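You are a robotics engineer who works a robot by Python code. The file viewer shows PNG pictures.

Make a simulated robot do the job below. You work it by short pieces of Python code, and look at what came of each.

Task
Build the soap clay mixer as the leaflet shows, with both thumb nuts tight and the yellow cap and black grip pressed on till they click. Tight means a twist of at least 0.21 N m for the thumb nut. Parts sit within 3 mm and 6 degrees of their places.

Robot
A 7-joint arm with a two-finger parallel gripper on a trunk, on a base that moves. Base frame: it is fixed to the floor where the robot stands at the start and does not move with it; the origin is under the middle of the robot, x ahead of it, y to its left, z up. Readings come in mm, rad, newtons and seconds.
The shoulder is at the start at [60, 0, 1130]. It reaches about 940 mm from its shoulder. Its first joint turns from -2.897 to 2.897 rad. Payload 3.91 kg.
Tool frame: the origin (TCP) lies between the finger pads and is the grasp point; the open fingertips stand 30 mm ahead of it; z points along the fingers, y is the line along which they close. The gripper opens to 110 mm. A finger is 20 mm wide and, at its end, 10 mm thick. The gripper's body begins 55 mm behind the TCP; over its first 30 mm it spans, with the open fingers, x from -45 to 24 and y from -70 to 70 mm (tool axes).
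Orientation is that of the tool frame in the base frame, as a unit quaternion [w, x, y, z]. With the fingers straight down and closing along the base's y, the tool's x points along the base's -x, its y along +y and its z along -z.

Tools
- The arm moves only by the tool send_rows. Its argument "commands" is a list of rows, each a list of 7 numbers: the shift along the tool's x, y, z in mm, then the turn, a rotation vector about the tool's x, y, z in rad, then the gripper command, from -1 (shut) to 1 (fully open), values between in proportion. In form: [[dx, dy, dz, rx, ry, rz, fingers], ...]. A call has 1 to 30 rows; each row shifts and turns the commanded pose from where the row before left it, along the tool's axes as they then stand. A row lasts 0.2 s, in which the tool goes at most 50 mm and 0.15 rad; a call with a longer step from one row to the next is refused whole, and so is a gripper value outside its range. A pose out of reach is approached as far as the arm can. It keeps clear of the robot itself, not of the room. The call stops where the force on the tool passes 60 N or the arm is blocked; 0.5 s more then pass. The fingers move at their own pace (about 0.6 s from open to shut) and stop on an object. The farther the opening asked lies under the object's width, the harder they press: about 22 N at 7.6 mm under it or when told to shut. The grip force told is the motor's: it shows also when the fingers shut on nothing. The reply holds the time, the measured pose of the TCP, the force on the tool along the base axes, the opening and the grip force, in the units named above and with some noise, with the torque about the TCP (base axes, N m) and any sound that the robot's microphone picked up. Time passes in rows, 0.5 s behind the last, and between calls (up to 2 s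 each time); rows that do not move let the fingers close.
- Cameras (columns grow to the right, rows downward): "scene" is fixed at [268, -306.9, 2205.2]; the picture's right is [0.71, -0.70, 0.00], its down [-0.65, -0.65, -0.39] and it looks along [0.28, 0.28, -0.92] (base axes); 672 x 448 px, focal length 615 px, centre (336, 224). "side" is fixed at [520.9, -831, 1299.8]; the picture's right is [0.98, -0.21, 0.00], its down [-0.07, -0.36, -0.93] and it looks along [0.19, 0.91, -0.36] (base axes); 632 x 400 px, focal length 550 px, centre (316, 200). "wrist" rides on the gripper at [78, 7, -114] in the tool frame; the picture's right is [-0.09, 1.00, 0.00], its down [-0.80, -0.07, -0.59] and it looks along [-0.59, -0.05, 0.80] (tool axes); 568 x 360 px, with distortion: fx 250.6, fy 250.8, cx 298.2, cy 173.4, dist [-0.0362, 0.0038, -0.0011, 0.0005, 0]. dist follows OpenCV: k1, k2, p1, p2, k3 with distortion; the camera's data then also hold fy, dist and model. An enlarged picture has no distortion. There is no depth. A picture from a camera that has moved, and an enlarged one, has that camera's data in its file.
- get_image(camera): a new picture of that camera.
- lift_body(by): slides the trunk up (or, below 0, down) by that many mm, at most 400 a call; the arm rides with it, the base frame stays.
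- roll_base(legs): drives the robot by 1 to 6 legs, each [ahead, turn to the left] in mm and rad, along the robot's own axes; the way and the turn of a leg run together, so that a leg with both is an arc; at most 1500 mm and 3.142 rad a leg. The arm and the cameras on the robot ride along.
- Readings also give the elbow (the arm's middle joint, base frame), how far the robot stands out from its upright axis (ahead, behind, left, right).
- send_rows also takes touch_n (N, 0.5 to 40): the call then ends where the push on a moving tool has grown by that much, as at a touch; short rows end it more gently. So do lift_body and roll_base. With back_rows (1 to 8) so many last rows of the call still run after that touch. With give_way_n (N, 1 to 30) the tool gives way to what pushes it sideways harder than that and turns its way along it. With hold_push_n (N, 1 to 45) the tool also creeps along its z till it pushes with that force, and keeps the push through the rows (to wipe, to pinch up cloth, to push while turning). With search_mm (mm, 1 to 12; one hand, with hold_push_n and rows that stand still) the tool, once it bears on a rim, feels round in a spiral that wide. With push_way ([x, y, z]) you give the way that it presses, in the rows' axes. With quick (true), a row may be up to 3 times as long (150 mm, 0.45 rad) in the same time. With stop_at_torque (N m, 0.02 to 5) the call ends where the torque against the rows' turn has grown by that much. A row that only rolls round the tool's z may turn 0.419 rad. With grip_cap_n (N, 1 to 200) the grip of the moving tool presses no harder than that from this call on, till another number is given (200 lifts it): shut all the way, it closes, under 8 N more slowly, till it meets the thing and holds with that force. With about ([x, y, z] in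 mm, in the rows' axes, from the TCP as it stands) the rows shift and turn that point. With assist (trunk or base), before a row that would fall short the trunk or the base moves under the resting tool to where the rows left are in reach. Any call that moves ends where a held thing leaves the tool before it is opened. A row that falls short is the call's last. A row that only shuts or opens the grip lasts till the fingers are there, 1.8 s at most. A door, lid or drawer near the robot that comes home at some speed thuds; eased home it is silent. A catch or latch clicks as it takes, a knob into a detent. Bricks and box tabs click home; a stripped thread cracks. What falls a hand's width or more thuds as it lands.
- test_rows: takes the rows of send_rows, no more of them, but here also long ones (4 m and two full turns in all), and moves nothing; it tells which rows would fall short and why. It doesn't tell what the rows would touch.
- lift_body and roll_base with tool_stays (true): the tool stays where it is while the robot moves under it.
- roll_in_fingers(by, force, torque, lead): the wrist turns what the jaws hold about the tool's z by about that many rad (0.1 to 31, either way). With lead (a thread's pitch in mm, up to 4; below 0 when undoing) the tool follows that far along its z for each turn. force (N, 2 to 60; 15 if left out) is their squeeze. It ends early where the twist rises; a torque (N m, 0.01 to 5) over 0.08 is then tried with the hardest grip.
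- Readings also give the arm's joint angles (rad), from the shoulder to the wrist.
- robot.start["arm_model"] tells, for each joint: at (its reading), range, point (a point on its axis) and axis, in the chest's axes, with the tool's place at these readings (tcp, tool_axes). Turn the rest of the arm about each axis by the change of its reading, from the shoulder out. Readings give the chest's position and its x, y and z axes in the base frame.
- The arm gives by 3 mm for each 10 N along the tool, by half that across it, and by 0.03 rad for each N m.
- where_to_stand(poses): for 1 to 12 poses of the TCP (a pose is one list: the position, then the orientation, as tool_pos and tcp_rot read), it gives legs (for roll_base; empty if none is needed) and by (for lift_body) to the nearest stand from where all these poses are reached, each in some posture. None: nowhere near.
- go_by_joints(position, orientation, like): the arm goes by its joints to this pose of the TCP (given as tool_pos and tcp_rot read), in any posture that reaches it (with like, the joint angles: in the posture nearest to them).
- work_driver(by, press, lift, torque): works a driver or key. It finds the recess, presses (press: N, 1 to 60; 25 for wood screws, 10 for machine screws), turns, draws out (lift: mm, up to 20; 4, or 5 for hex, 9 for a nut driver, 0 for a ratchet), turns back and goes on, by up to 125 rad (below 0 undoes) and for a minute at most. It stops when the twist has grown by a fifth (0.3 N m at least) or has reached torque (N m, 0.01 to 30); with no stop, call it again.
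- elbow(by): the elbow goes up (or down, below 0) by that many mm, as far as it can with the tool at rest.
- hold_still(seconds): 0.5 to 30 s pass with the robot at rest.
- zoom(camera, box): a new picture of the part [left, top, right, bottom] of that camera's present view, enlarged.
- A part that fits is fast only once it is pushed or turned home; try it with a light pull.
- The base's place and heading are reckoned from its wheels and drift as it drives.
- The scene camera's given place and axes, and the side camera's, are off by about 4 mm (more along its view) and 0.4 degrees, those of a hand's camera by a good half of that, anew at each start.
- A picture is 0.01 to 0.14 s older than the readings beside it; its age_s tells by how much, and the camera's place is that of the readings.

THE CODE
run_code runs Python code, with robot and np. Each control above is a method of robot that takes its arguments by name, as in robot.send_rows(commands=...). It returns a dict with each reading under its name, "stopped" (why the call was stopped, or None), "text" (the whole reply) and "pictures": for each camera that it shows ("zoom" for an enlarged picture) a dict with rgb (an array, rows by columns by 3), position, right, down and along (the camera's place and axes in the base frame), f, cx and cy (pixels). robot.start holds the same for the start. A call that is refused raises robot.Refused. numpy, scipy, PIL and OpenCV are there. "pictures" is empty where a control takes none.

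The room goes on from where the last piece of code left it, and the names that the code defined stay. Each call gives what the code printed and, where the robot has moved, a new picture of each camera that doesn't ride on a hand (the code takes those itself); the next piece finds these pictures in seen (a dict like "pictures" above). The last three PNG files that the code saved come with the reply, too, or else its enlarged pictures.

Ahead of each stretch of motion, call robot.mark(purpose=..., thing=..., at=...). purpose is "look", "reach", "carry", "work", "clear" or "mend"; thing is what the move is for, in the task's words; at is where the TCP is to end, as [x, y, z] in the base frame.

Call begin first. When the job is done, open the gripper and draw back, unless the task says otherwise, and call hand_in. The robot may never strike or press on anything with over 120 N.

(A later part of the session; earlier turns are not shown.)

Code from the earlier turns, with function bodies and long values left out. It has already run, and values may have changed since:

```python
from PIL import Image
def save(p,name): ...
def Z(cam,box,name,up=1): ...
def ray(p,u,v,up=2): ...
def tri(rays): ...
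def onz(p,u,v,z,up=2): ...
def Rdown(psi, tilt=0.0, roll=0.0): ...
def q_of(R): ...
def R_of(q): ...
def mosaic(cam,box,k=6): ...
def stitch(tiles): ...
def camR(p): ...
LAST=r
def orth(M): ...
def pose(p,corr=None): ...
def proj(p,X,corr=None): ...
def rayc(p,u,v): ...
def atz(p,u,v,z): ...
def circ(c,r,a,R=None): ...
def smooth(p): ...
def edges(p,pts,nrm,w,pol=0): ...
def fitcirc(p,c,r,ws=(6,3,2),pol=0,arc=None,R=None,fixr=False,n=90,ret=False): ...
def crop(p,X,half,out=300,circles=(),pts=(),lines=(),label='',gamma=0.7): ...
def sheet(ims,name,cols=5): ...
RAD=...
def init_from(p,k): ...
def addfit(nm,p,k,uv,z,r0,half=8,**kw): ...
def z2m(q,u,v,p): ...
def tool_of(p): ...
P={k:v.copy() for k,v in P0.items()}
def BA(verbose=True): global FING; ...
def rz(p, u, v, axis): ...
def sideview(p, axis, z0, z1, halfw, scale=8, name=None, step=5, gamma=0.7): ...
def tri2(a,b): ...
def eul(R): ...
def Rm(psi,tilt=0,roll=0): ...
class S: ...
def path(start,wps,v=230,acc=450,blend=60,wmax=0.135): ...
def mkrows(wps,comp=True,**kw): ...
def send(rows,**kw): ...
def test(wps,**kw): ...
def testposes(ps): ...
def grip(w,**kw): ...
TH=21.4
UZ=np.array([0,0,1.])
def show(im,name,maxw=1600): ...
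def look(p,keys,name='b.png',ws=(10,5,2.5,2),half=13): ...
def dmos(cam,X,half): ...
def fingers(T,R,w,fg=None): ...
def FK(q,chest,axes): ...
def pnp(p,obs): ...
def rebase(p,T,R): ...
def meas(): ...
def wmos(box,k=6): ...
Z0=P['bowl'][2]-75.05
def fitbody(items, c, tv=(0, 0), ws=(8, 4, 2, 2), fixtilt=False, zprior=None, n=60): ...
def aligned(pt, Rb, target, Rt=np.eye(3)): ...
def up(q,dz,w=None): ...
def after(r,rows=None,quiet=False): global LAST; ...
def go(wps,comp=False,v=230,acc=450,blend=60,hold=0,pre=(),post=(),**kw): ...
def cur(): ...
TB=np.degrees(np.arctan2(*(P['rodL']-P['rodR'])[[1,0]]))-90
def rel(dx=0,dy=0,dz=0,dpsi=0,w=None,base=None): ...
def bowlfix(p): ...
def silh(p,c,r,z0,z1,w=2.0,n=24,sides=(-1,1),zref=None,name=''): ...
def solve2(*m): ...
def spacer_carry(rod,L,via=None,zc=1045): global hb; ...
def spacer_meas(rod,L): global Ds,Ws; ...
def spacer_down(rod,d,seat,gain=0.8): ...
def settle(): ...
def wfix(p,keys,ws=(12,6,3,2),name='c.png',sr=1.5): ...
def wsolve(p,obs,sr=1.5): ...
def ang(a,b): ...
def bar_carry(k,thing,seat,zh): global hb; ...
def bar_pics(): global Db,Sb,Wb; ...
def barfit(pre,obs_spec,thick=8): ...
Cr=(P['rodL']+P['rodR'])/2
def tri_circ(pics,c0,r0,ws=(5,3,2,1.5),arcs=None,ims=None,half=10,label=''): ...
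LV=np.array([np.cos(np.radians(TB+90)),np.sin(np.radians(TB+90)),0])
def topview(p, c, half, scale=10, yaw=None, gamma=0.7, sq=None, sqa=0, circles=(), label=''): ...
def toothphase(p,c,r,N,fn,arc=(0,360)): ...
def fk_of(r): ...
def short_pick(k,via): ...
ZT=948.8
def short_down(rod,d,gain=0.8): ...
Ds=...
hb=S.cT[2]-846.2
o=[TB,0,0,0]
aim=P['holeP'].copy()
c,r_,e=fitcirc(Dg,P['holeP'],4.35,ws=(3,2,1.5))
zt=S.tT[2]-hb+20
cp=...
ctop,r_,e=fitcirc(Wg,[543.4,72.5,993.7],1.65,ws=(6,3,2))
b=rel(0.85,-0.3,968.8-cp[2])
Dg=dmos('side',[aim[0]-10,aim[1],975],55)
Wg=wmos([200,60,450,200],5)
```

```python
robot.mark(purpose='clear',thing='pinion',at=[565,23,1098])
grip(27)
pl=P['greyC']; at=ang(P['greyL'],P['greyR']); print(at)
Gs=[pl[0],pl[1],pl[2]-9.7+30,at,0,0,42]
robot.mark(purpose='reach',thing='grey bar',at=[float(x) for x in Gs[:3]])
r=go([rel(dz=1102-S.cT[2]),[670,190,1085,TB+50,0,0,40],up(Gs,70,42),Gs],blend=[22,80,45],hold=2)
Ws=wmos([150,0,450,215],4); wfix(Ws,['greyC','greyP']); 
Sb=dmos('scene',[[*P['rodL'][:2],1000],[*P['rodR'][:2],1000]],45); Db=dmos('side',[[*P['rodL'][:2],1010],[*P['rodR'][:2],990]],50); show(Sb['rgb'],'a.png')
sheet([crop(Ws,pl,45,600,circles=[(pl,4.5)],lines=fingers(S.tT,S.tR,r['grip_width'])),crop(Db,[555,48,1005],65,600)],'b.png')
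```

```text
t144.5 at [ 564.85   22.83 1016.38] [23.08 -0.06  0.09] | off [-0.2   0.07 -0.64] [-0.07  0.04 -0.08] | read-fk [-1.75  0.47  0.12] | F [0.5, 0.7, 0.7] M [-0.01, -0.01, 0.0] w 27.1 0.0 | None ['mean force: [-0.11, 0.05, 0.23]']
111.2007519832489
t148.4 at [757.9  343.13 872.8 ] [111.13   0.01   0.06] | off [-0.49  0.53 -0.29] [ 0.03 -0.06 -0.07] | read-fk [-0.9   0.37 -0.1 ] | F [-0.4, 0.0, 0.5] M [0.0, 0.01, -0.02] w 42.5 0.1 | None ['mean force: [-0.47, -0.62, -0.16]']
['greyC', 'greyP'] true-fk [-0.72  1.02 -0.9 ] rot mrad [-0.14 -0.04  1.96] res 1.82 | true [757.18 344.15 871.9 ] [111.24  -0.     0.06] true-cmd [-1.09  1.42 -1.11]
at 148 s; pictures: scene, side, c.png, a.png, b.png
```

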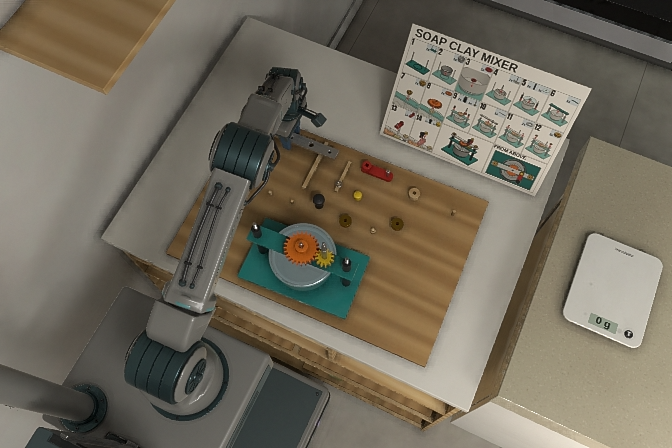

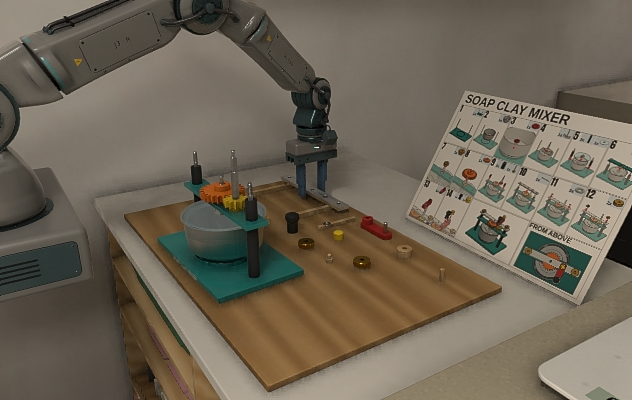

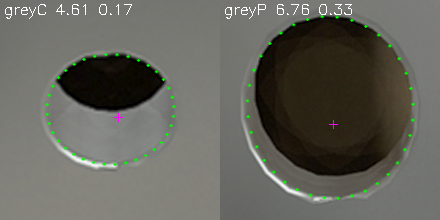

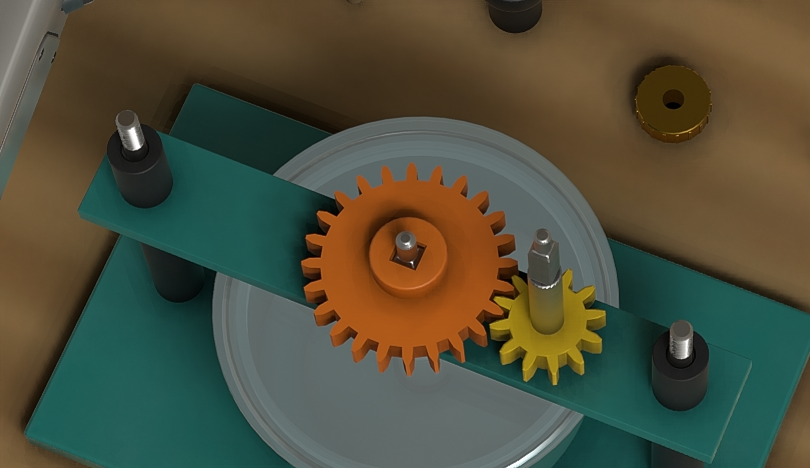

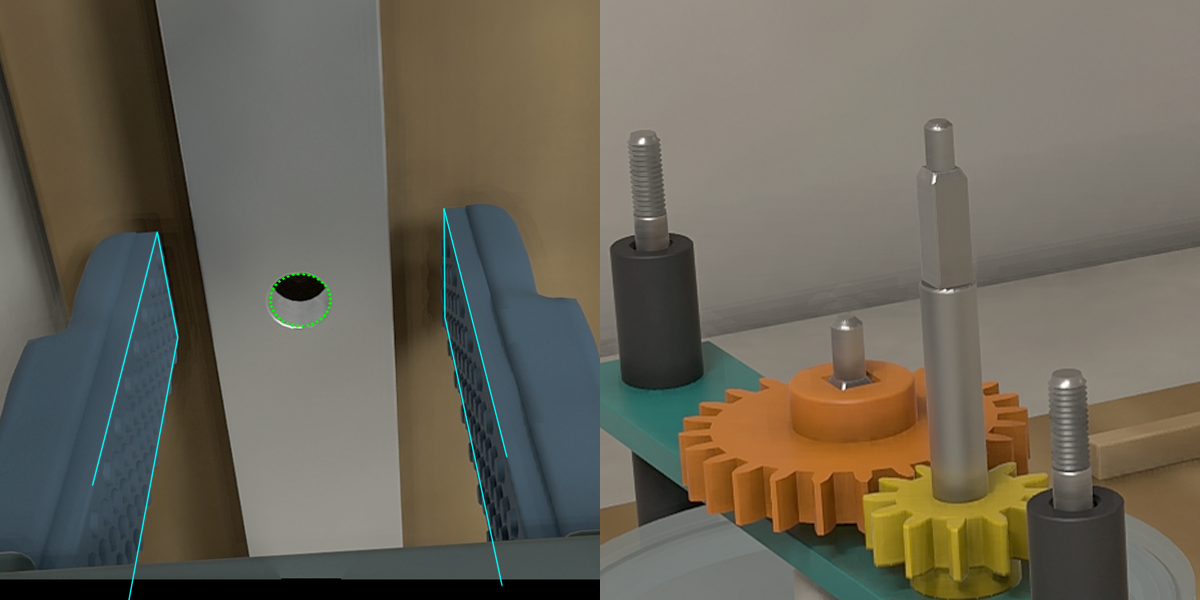

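```python
ims=[]
for k in('rodL','rodR'): print(tri_circ([Sb,Db],P[k],2.95,ws=(2,2,1.5,1.5),ims=ims,half=7,label=k)-P[k])
P['top']=tri_circ([Sb,Db],[544,73,993.7],1.65,ws=(2,2,1.5,1.5),ims=ims,half=7,label='top')
P['ptop']=tri_circ([Sb,Db],[564.6,22.8,1052.5],1.7,ws=(3,2,1.5,1.5),ims=ims,half=7,label='ptop')
sheet(ims,'d.png',8)
print('nominal C',Cr,'P',Cr-54*LV); silh(Db,Cr-54*LV,6,975,1012,name='pinion shaft');silh(Sb,Cr-54*LV,6,975,1012,name='pinion shaft')
ok=np.linalg.norm((P['ptop']-(Cr-54*LV))[:2])<1.5
if ok:
    r=bar_carry('greyC','grey bar',982.8,1058); bar_pics()
```

```text
rodL [ 501.59  169.95 1010.8 ] [0.1 0.1]
[ 0.03  0.31 -0.07]
rodR [ 584.33  -23.33 1010.87] [0.03 0.03]
[-0.04  0.07 -0.03]
top [543.79  73.19 993.65] [0.1 0.1]
ptop [ 564.13   23.33 1051.83] [0.05 0.05]
nominal C [ 542.97   73.12 1010.88] P [ 564.26   23.49 1010.88]
pinion shaft side off -0.12 slope/100 -0.18 r 5.96 inl 0.94 dir [ 1.   -0.05]
pinion shaft scene off 0.15 slope/100 -0.27 r 5.97 inl 0.84 dir [ 0.75 -0.66]
t149.0 at [757.53 342.87 871.52] [111.13   0.01  -0.05] | off [-0.74  0.14 -1.49] [-0.02  0.06 -0.06] | read-fk [-0.33  0.63  1.08] | F [-0.6, 0.3, 0.0] M [-0.05, 0.01, -0.02] w 27.6 21.7 | None ['mean force: [-0.35, -0.08, 0.67]']
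t152.9 at [ 542.21   72.87 1085.53] [113.12  -0.19   0.02] | off [-0.75 -0.08 -0.33] [-0.17 -0.09 -0.1 ] | read-fk [-1.71 -0.77 -0.23] | F [-1.3, 0.4, -1.7] M [-0.01, -0.02, -0.03] w 27.9 21.9 | None ['mean force: [0.4, -0.14, -1.37]']
at 153 s; pictures: scene, side, a.png, b.png, c.png
```

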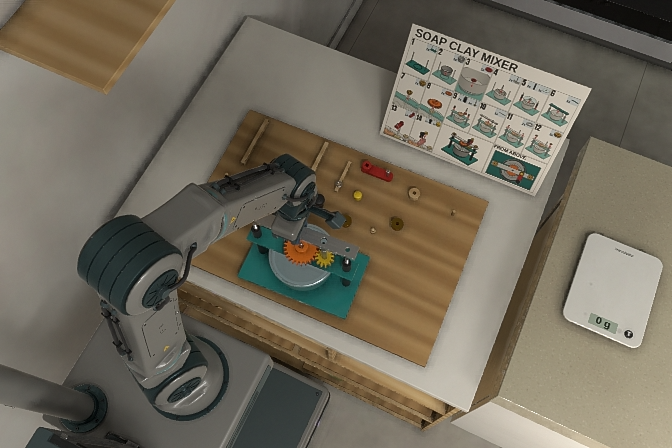

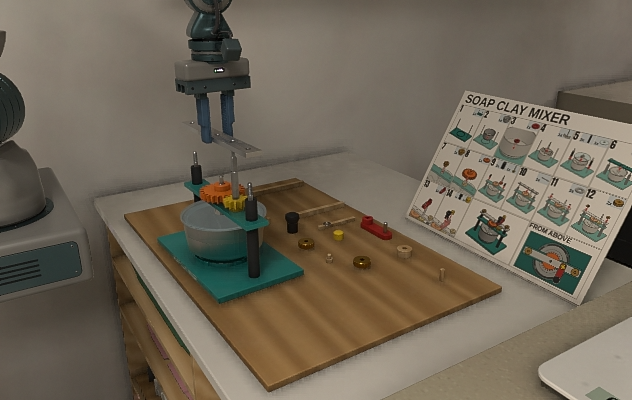

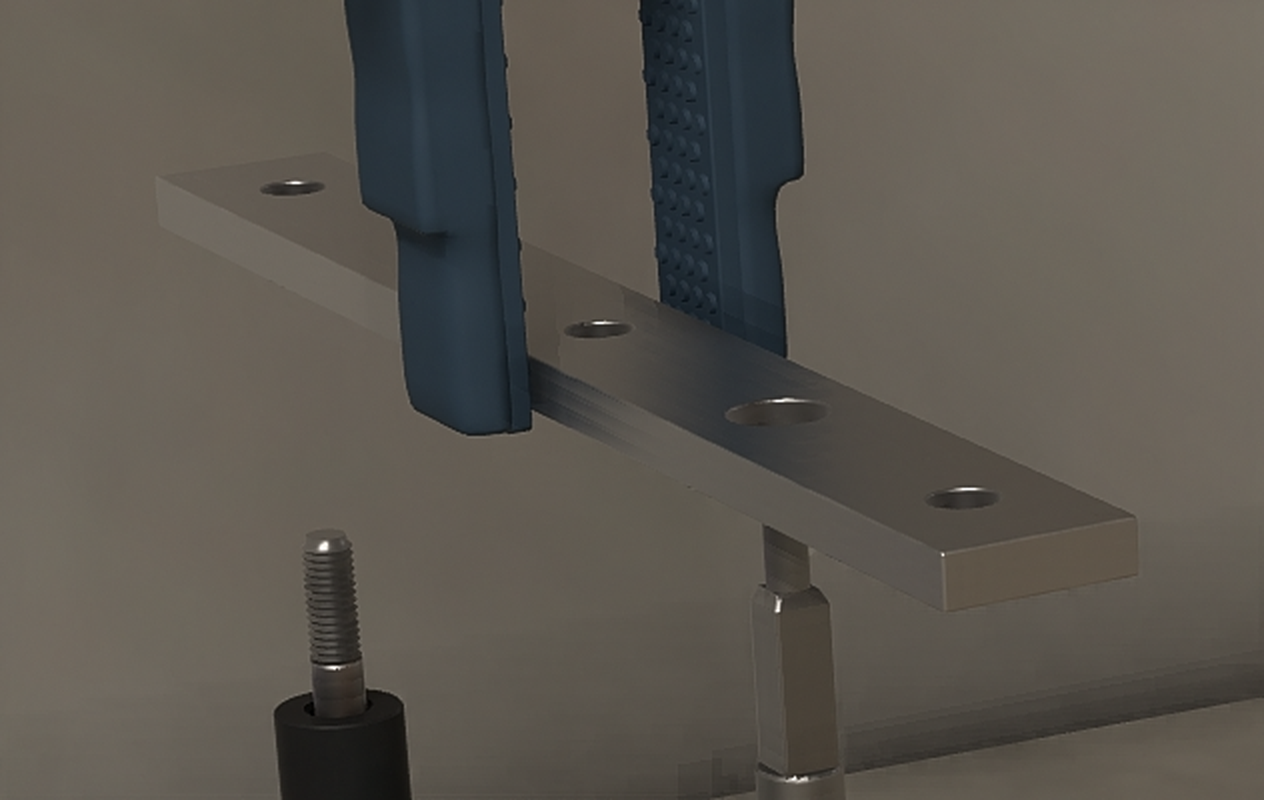

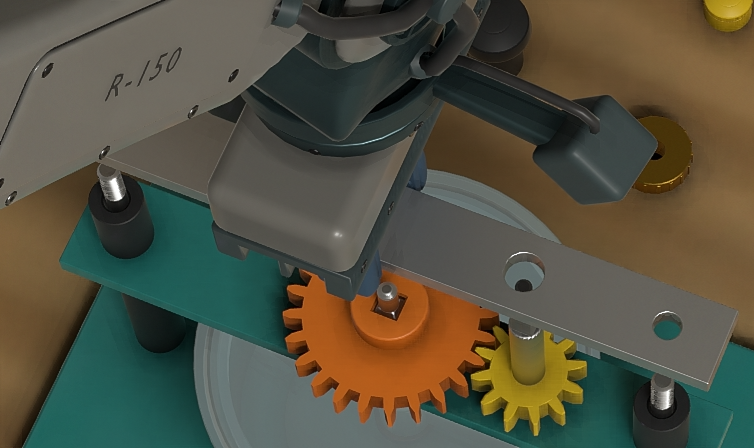

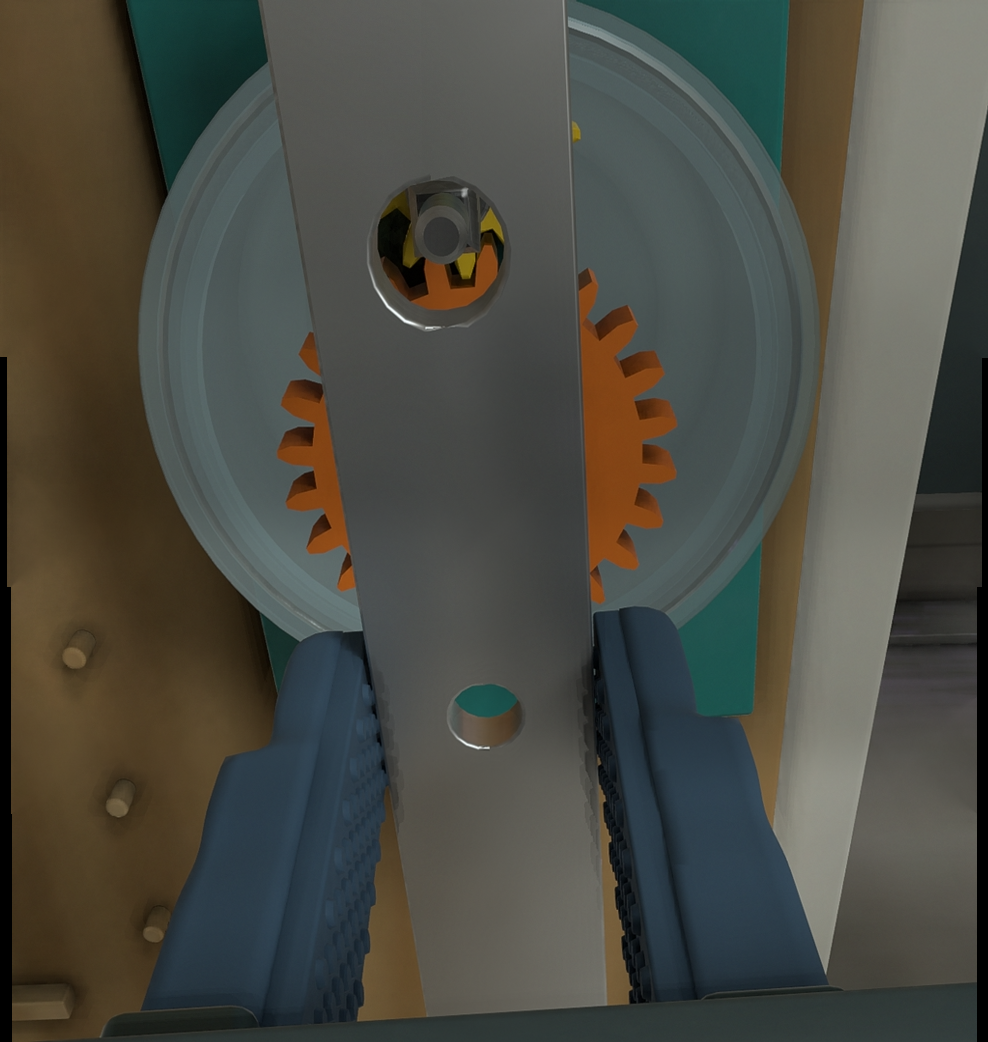

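```python
RAD.update(greyL=4.65,greyR=4.65,greyC=4.6,greyP=6.9)
xb=barfit('grey',[(Db,'LCPR'),(Sb,'PR')]); print(S.cT,S.T)
```

```text
centre [ 542.57   71.84 1065.94] yaw err 0.071 pitch -0.188 res [-0.2 -0.1  0.4  0.1  0.8  0.2 -0.1 -0.3 -0.2  0.4 -0.2  0.1]
L - rod [-0.5  -1.35 54.73] R - rod [-0.28 -1.2  55.39]
[ 542.96   72.95 1085.86] [ 542.21   72.87 1085.53]
at 153 s; pictures: a.png
```

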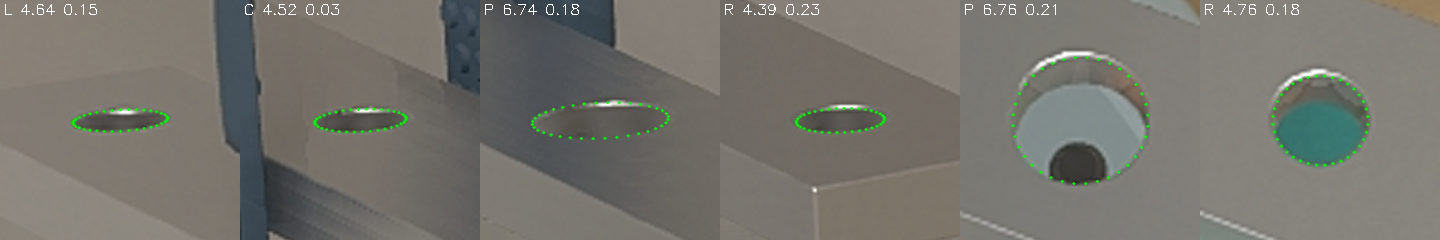

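```python
b=rel(0.25,1.1,0,-0.05); b[2]=1018+hb
r=go([up(b,34),b],v=25,acc=150,blend=3,touch_n=4,hold=1)
bar_pics(); xb=barfit('grey',[(Db,'LCR'),(Sb,'R')]); print(S.cT,S.T)
```

```text
t155.3 at [ 543.07   73.85 1046.  ] [113.16  -0.24   0.06] | off [-0.14 -0.2   0.15] [-0.2  -0.15 -0.02] | read-fk [-2.17  0.55 -0.2 ] | F [-0.1, -0.3, -1.5] M [0.0, -0.03, -0.03] w 27.9 22.2 | None []
centre [ 542.97   72.96 1026.67] yaw err 0.004 pitch -0.193 res [-0.1 -0.1  0.2  0.2 -0.3 -0.   0.1 -0.1]
L - rod [ 0.01 -0.18 15.45] R - rod [ 0.   -0.13 16.13]
[ 543.17   74.   1045.89] [ 543.07   73.85 1046.  ]
at 155 s; pictures: scene, side, b.png, c.png, a.png
```

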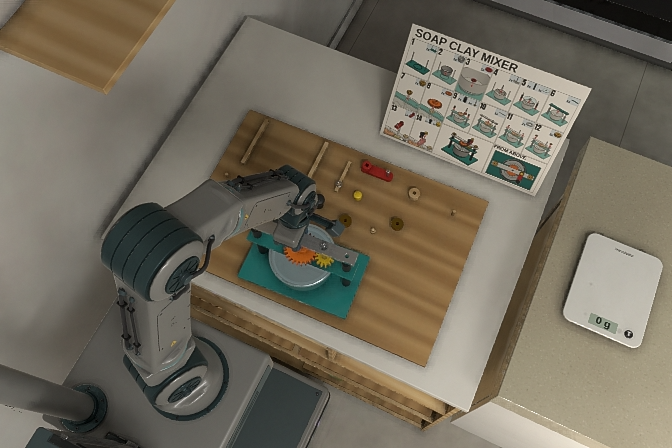

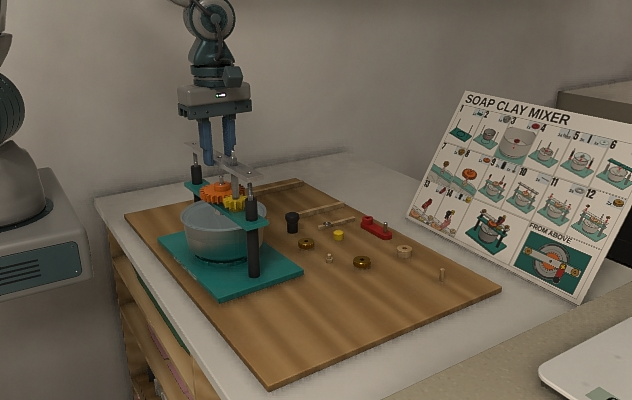

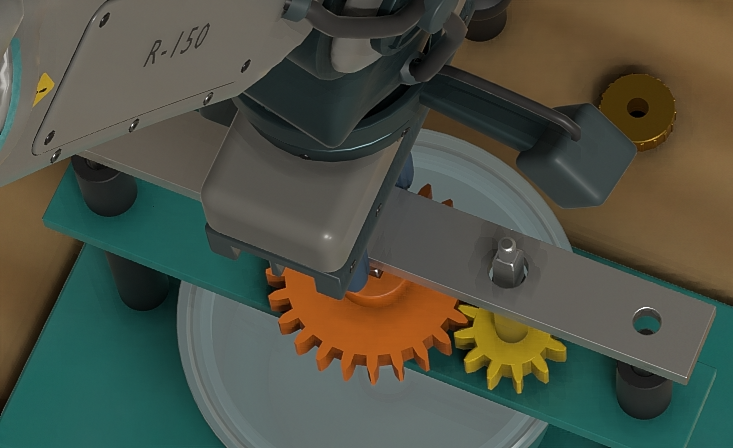

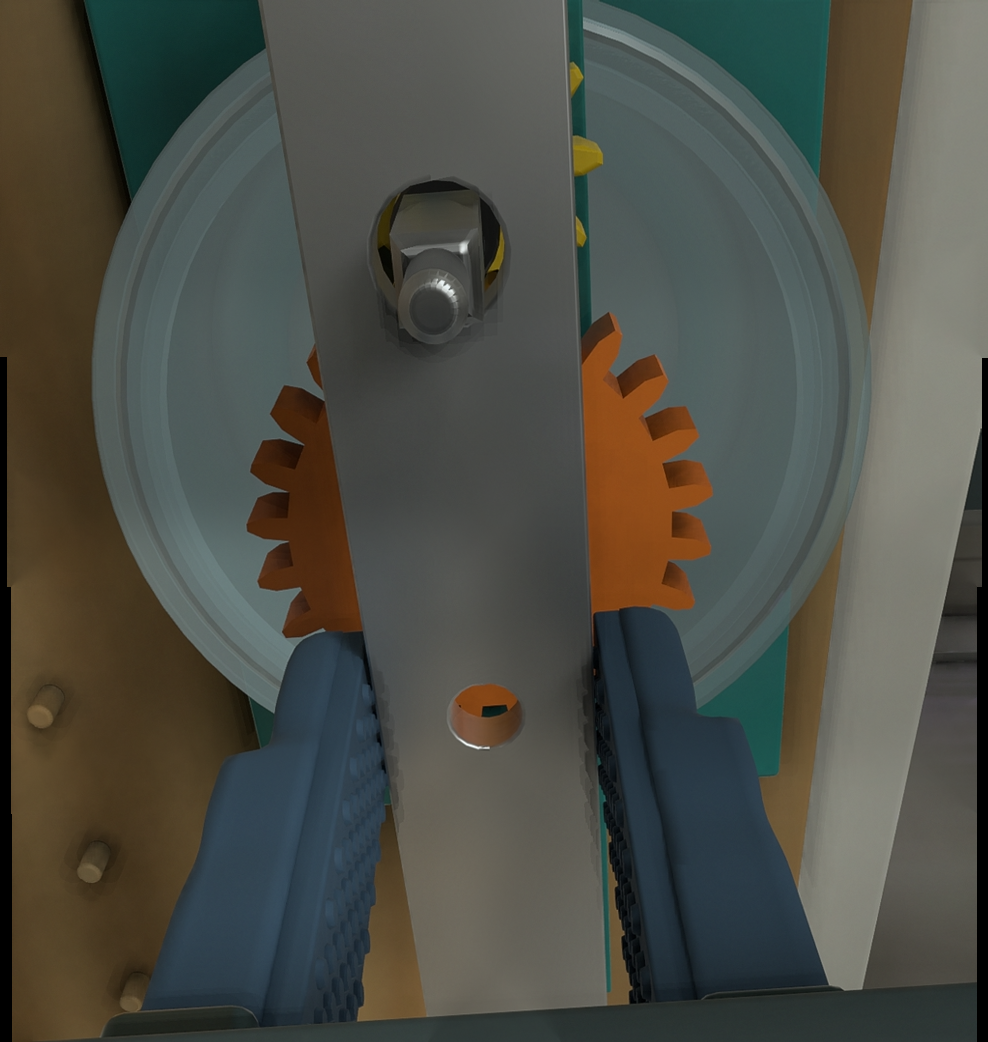

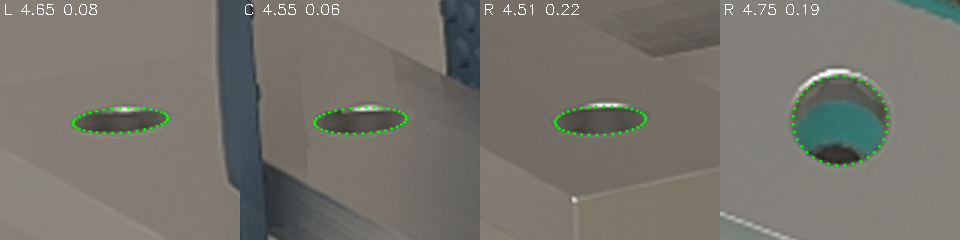

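```python
b=rel(0,0,990.8-xb[2])
r=go([up(b,-2)],v=22,acc=150,touch_n=7); print(S.T[2]-b[2])
Db=dmos('side',[[*P['rodL'][:2],995],[*P['rodR'][:2],995]],45); show(np.array(Image.fromarray(Db['rgb']).resize((Db['rgb'].shape[1]*2,Db['rgb'].shape[0]*2),Image.LANCZOS)),'a.png')
```

```text
t157.6 at [ 542.87   74.97 1009.88] [113.14  -0.13  -0.01] | off [-0.3   0.97  1.86] [-0.08 -0.01 -0.03] | read-fk [-0.97 -0.17 -0.68] | F [-0.1, -0.3, 5.0] M [0.09, 0.09, -0.02] w 27.9 21.9 | None []
-0.13823346684523585
at 158 s; pictures: scene, side, a.png
```

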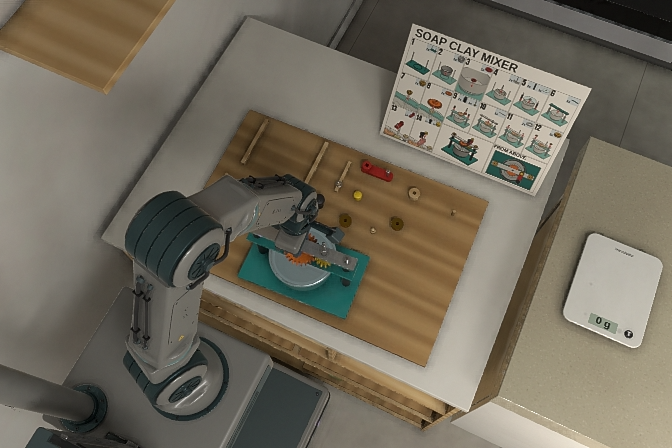

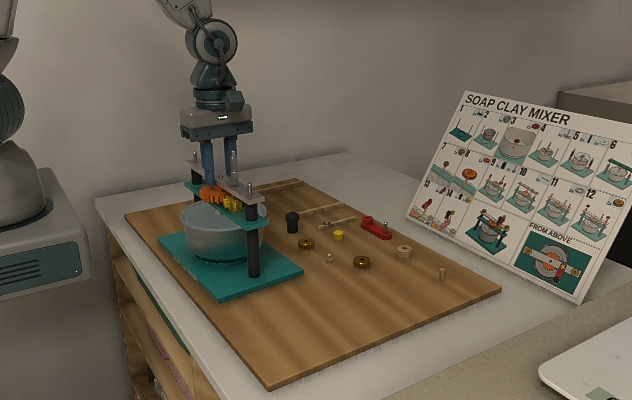

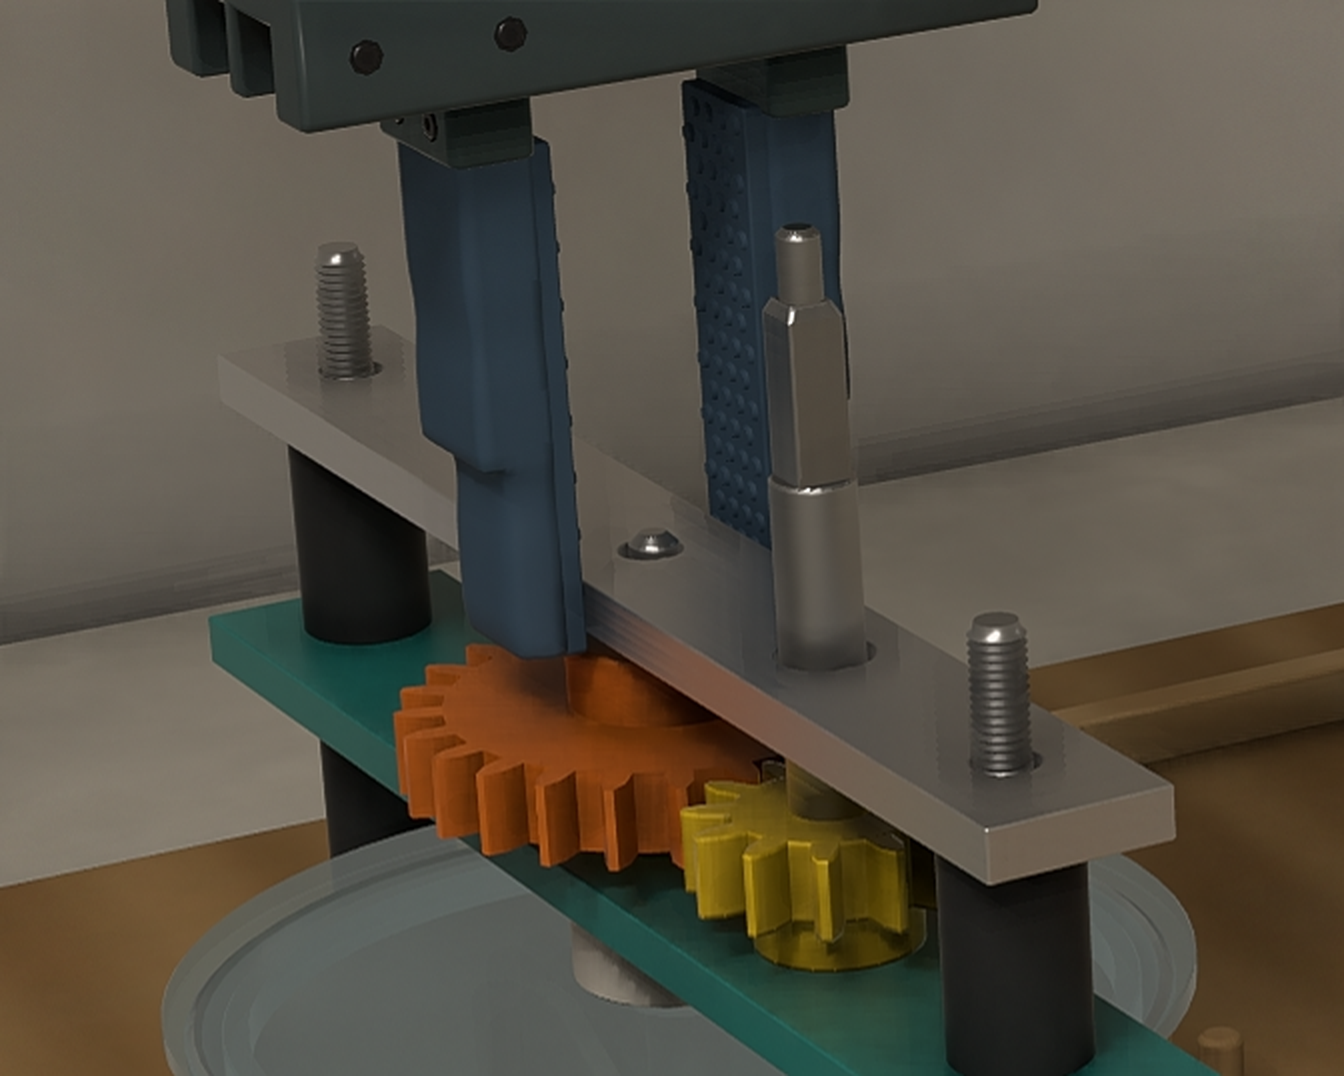

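```python
robot.mark(purpose='clear',thing='grey bar',at=[543,73,1062])
send([[0,0,-1.5,0,0,0,S.w/55-1],[0,0,0,0,0,0,39/55-1],[0,0,0,0,0,0,39/55-1]])
pl=P['washA']; print(pl,Z0); Gs=[pl[0],pl[1],Z0+30,TB,0,0,25]
robot.mark(purpose='reach',thing='washer',at=[float(x) for x in Gs[:3]])
r=go([rel(dz=1068-S.cT[2]),[548,270,1060,TB+25,0,0,30],up(Gs,110,26),up(Gs,6,25)],blend=[22,80,55],hold=1)
Ws=wmos([240,100,350,200],6); c,r_,e=fitcirc(Ws,pl,8,ws=(14,8,4,2)); print('in tool',S.R.T@(c-S.T),r_,e)
c2,r2,e2=fitcirc(Ws,c,4.3,ws=(6,4,2)); print(c2-c,r2,e2)
sheet([crop(Ws,pl,25,600,circles=[(c,r_),(c2,r2)],lines=fingers(S.T,S.R,r['grip_width']))],'b.png')
```

```text
t158.5 at [ 542.79   74.23 1009.66] [113.15  -0.1   -0.14] | off [-0.39  0.23  0.14] [-0.11  0.12 -0.02] | read-fk [ 0.31 -0.13 -1.16] | F [-0.4, 0.3, 0.4] M [0.01, 0.0, -0.01] w 38.7 0.1 | None ['mean force: [0.29, 0.43, -0.02]']
[538.95 384.14 834.14] 832.7421780191703
t162.5 at [538.48 385.31 868.4 ] [23.39  0.16 -0.16] | off [-0.47  1.17 -0.34] [ 0.21 -0.08  0.17] | read-fk [-0.98  0.49 -1.  ] | F [-0.4, 0.6, -0.4] M [0.0, -0.03, 0.02] w 25.2 0.2 | None []
in tool [-0.34 -1.15 34.26] 8.015732020221838 0.1839074724390262
[ 0. -0.  0.] 4.327738800025606 0.013882112795895601
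at 163 s; pictures: scene, side, b.png
```

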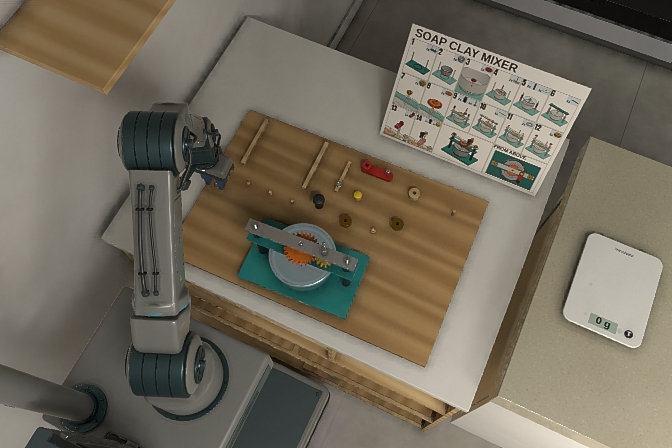

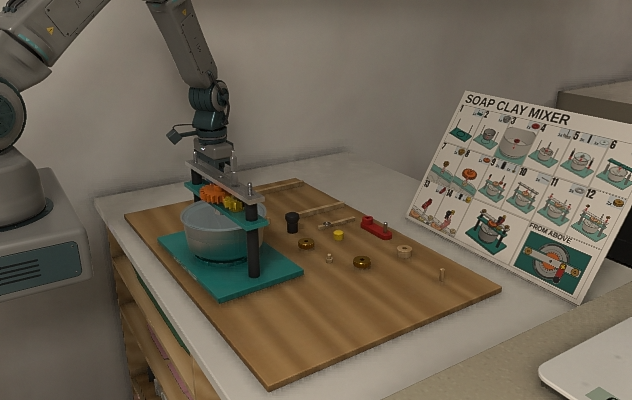

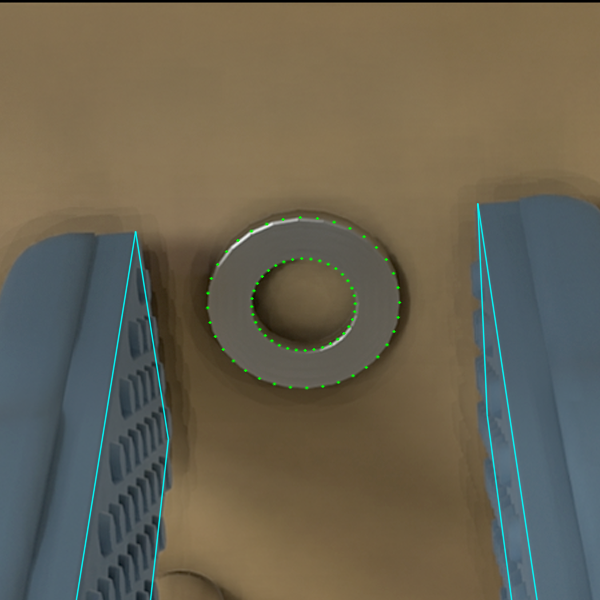

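```python
b=rel(*(-0.7*LV[:2])); b[2]=Z0+30
r=go([up(b,3),up(b,-2.5)],v=8,acc=100,blend=1,touch_n=2.5); print(S.T[2]-b[2])
r=grip(0,grip_cap_n=12)
Ws=wmos([240,100,350,200],6); show(Ws['rgb'],'a.png')
```

```text
t164.5 at [537.83 384.03 862.16] [23.49 -0.03  0.01] | off [-1.28  0.24  0.  ] [-0.06  0.04  0.23] | read-fk [-1.13 -0.73 -0.76] | F [-0.1, 0.4, 1.0] M [-0.01, 0.0, 0.04] w 25.1 0.1 | stopped in row 6: the force on the tool changed by as much as was asked; the commanded pose now lies on the row's line, as far along as the tool got []
-0.5781290209525878
t165.3 at [537.9  384.03 862.19] [23.48 -0.02 -0.  ] | off [-0.89  0.18  0.02] [-0.04  0.03  0.18] | read-fk [-1.   -0.73 -0.79] | F [0.2, -1.0, 1.2] M [0.01, -0.03, 0.01] w 14.4 11.5 | None ['mean force: [0.08, -0.39, 0.41]']
at 165 s; pictures: scene, side, a.png
```

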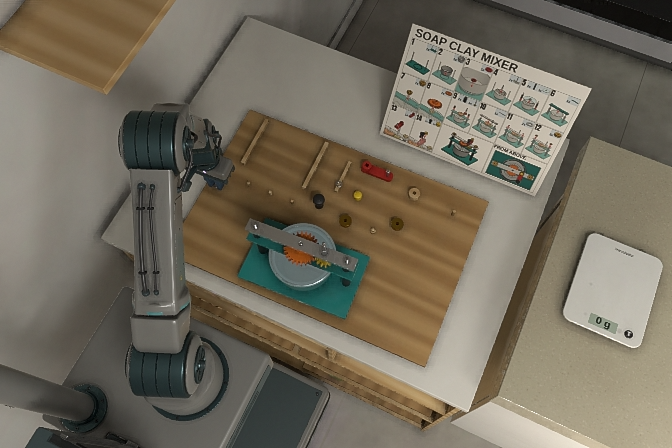

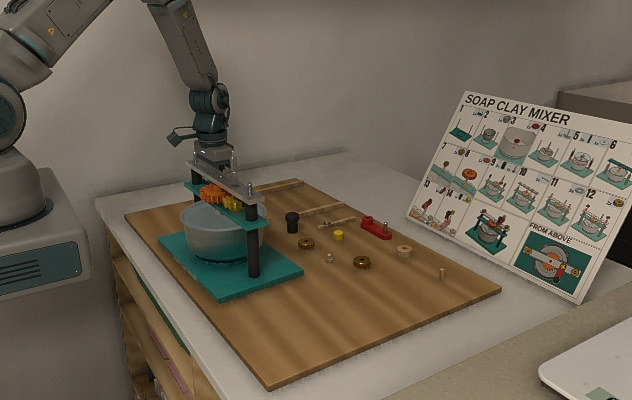

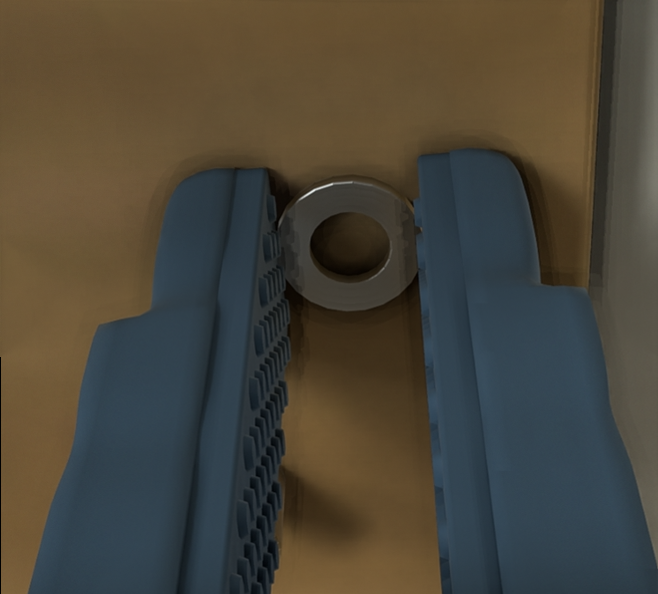

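```python
def washer_carry(rod):
    o=[TB,0,0,0]; robot.mark(purpose='carry',thing='washer',at=[float(rod[0]),float(rod[1]),1021.])
    return go([rel(dz=1068-S.cT[2]),[rod[0],rod[1],1068]+o,[rod[0],rod[1],rod[2]+3.5+30]+o],blend=[85,14],v=200,acc=350,hold=2)
def washer_meas(rod,k,htop):
    global Ws,Ds
    Ws=wmos([240,90,350,200],6); Ds=dmos('side',rod,30); show(Ws['rgb'],'a.png')
    cw,r_,e=fitcirc(Ws,S.T+S.R[:,2]*htop,4.33,ws=(14,8,4,2)); print('washer in tool',S.R.T@(cw-S.T),r_,e)
    cr_,r2,e2=fitcirc(Ws,rod,2.95,ws=(10,6),fixr=True,arc=(-60,110)); cr_,r2,e2=fitcirc(Ws,cr_,2.95,ws=(3,2),fixr=True,arc=(-60,110)); print('rod seen',cr_-rod,e2)
    silh(Ws,rod,4,rod[2]-19,rod[2]-14,name='rod')
    sheet([crop(Ws,cw,14,600,circles=[(cw,r_),(cr_,2.95)]),crop(Ds,rod+6*UZ,22,600,circles=[(cw,8),(rod,2.95)],lines=fingers(S.T,S.R,LAST['grip_width']))],'b.png')
    print('washer - rod',cw-cr_); return cw,cr_
r=washer_carry(P['rodL']); cw,cr_=washer_meas(P['rodL'],'rodL',28.3)
```

```text
t168.6 at [ 501.85  168.91 1045.23] [23.41  0.03 -0.02] | off [ 0.29 -0.73  0.87] [ 0.03 -0.02  0.19] | read-fk [-1.25  0.49 -1.13] | F [-0.8, 0.4, 0.8] M [-0.02, 0.0, 0.02] w 14.3 12.1 | None ['mean force: [-0.26, 0.26, -0.36]']
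washer in tool [ 0.61  0.12 28.3 ] 3.9363548852975794 0.41793813787963097
rod seen [ 0.2  -0.42  0.  ] 0.26557469157321834
rod wrist off -0.30 slope/100 1.78 r 3.93 inl 0.82 dir [ 0.33 -0.95]
washer - rod [-0.51 -0.43  6.07]
at 169 s; pictures: scene, side, a.png, b.png
```

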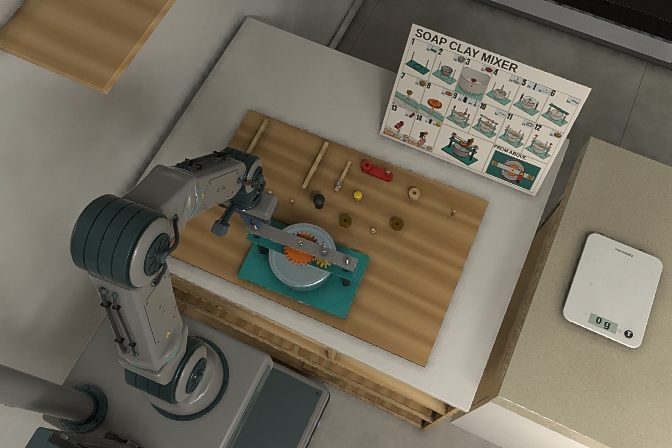

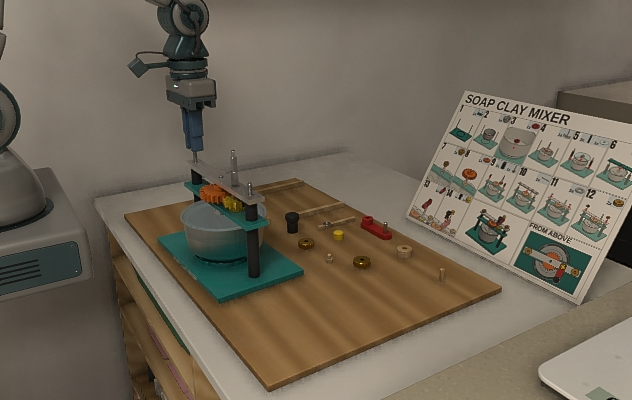

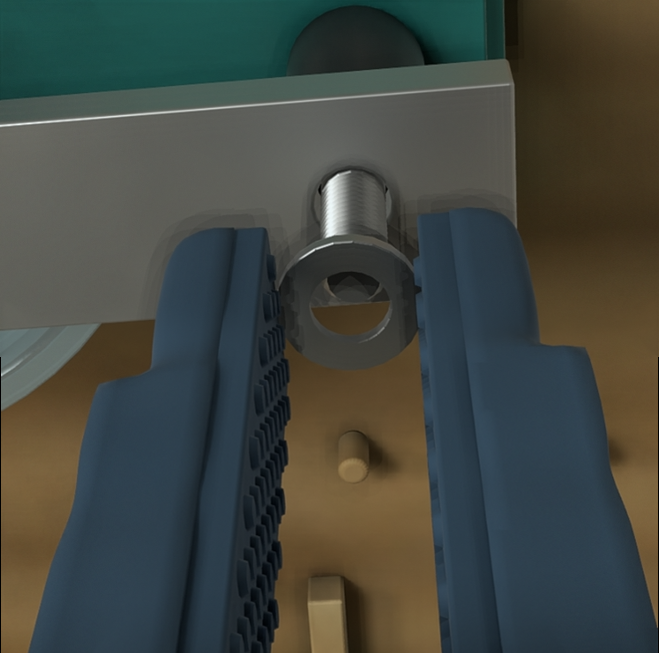

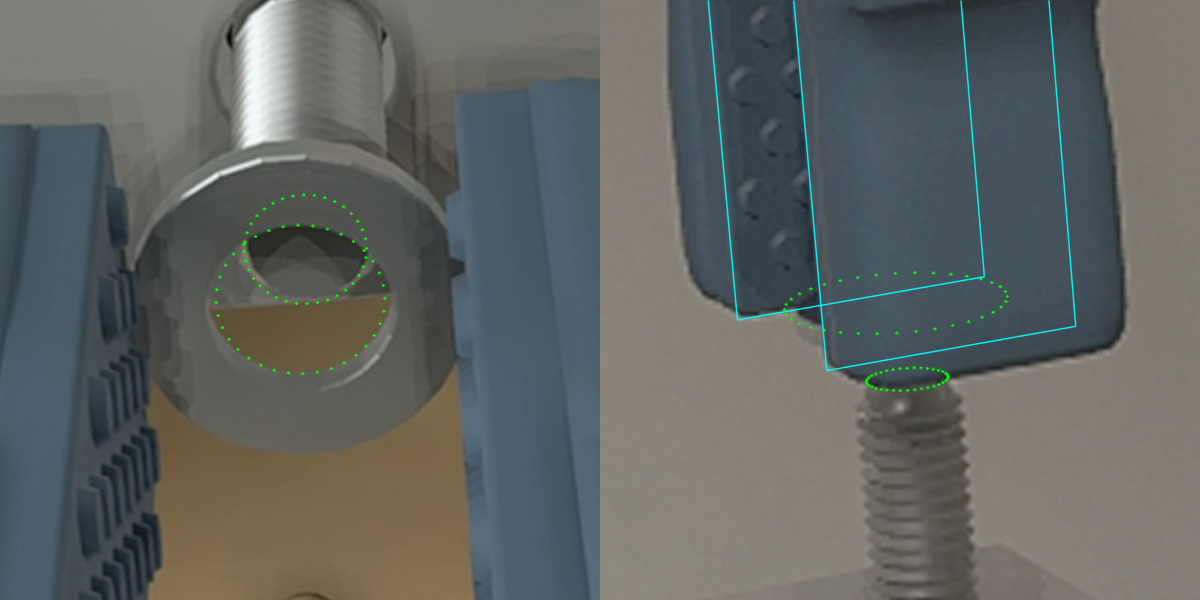

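```python
b=cur(); b[2]=990.8+30
r=go([up(b,-1)],v=15,acc=100,touch_n=3); print(S.T[2]-b[2])
Ws=wmos([240,90,350,200],6); show(Ws['rgb'],'a.png')
```

```text
t170.9 at [ 501.86  169.85 1020.63] [23.48  0.04  0.04] | off [0.23 0.39 0.83] [-0.02 -0.05  0.22] | read-fk [ 0.44 -1.25 -1.03] | F [0.2, -0.4, 1.3] M [-0.02, 0.02, 0.01] w 14.4 12.3 | None []
-0.16939321982022193
at 171 s; pictures: scene, side, a.png
```

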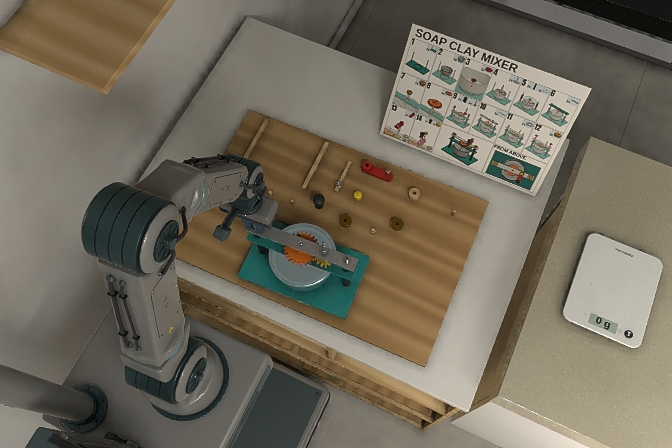

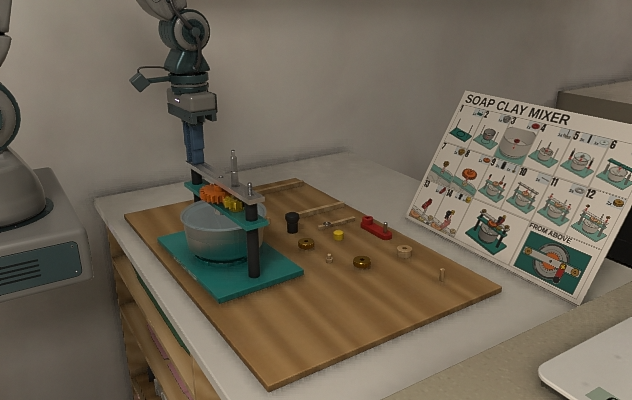

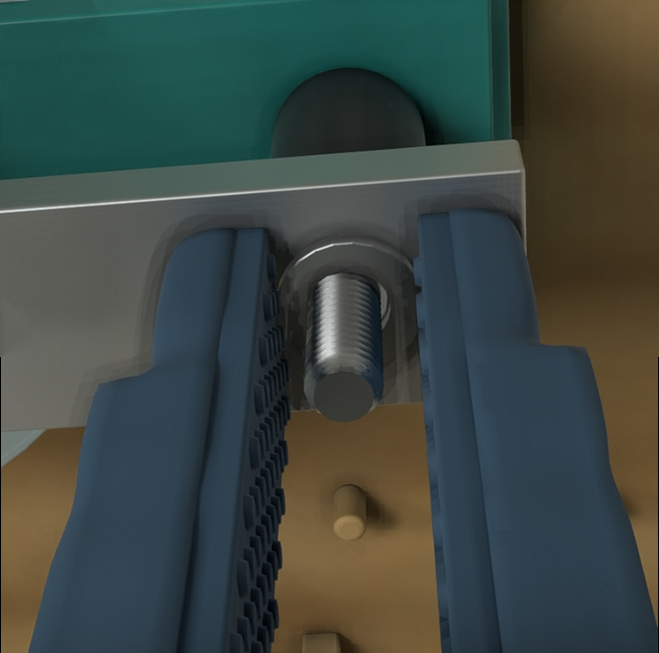

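```python
robot.mark(purpose='clear',thing='washer',at=[502,170,1058])
grip(25)
pl=P['washB']; print(pl); Gs=[pl[0],pl[1],pl[2]-1.6-1.2+30,TH,0,0,25]
robot.mark(purpose='reach',thing='washer',at=[float(x) for x in Gs[:3]])
r=go([rel(dz=1062-S.cT[2]),up(Gs,150,25),Gs],blend=[20,80],hold=2)
Ws=wmos([240,100,350,200],6); c,r_,e=fitcirc(Ws,pl,8,ws=(14,8,4,2)); print('in tool',S.R.T@(c-S.T),r_,e)
Ds=dmos('side',pl,30)
sheet([crop(p,pl,25,600,circles=[(pl,8)],lines=fingers(S.T,S.R,r['grip_width'])) for p in(Ws,Ds)],'b.png')
```

```text
t171.5 at [ 501.96  169.99 1020.22] [23.43 -0.01  0.04] | off [0.28 0.44 0.21] [-0.04  0.01  0.13] | read-fk [ 0.34 -1.19 -0.62] | F [0.5, 0.3, 3.2] M [-0.01, -0.02, -0.02] w 25.7 1.0 | None ['mean force: [-0.33, -0.33, 2.37]']
[753.16 168.65 842.5 ]
t174.4 at [752.91 168.92 870.18] [21.32  0.1   0.07] | off [-0.25  0.27  0.48] [-0.03 -0.12 -0.08] | read-fk [-0.41 -0.72 -1.08] | F [0.1, 0.9, 0.5] M [0.04, -0.03, -0.02] w 25.5 0.0 | None ['mean force: [-0.21, 0.48, 0.39]']
in tool [-0.06 -0.24 27.68] 8.001213973763155 0.16829126872111222
at 174 s; pictures: scene, side, b.png
```

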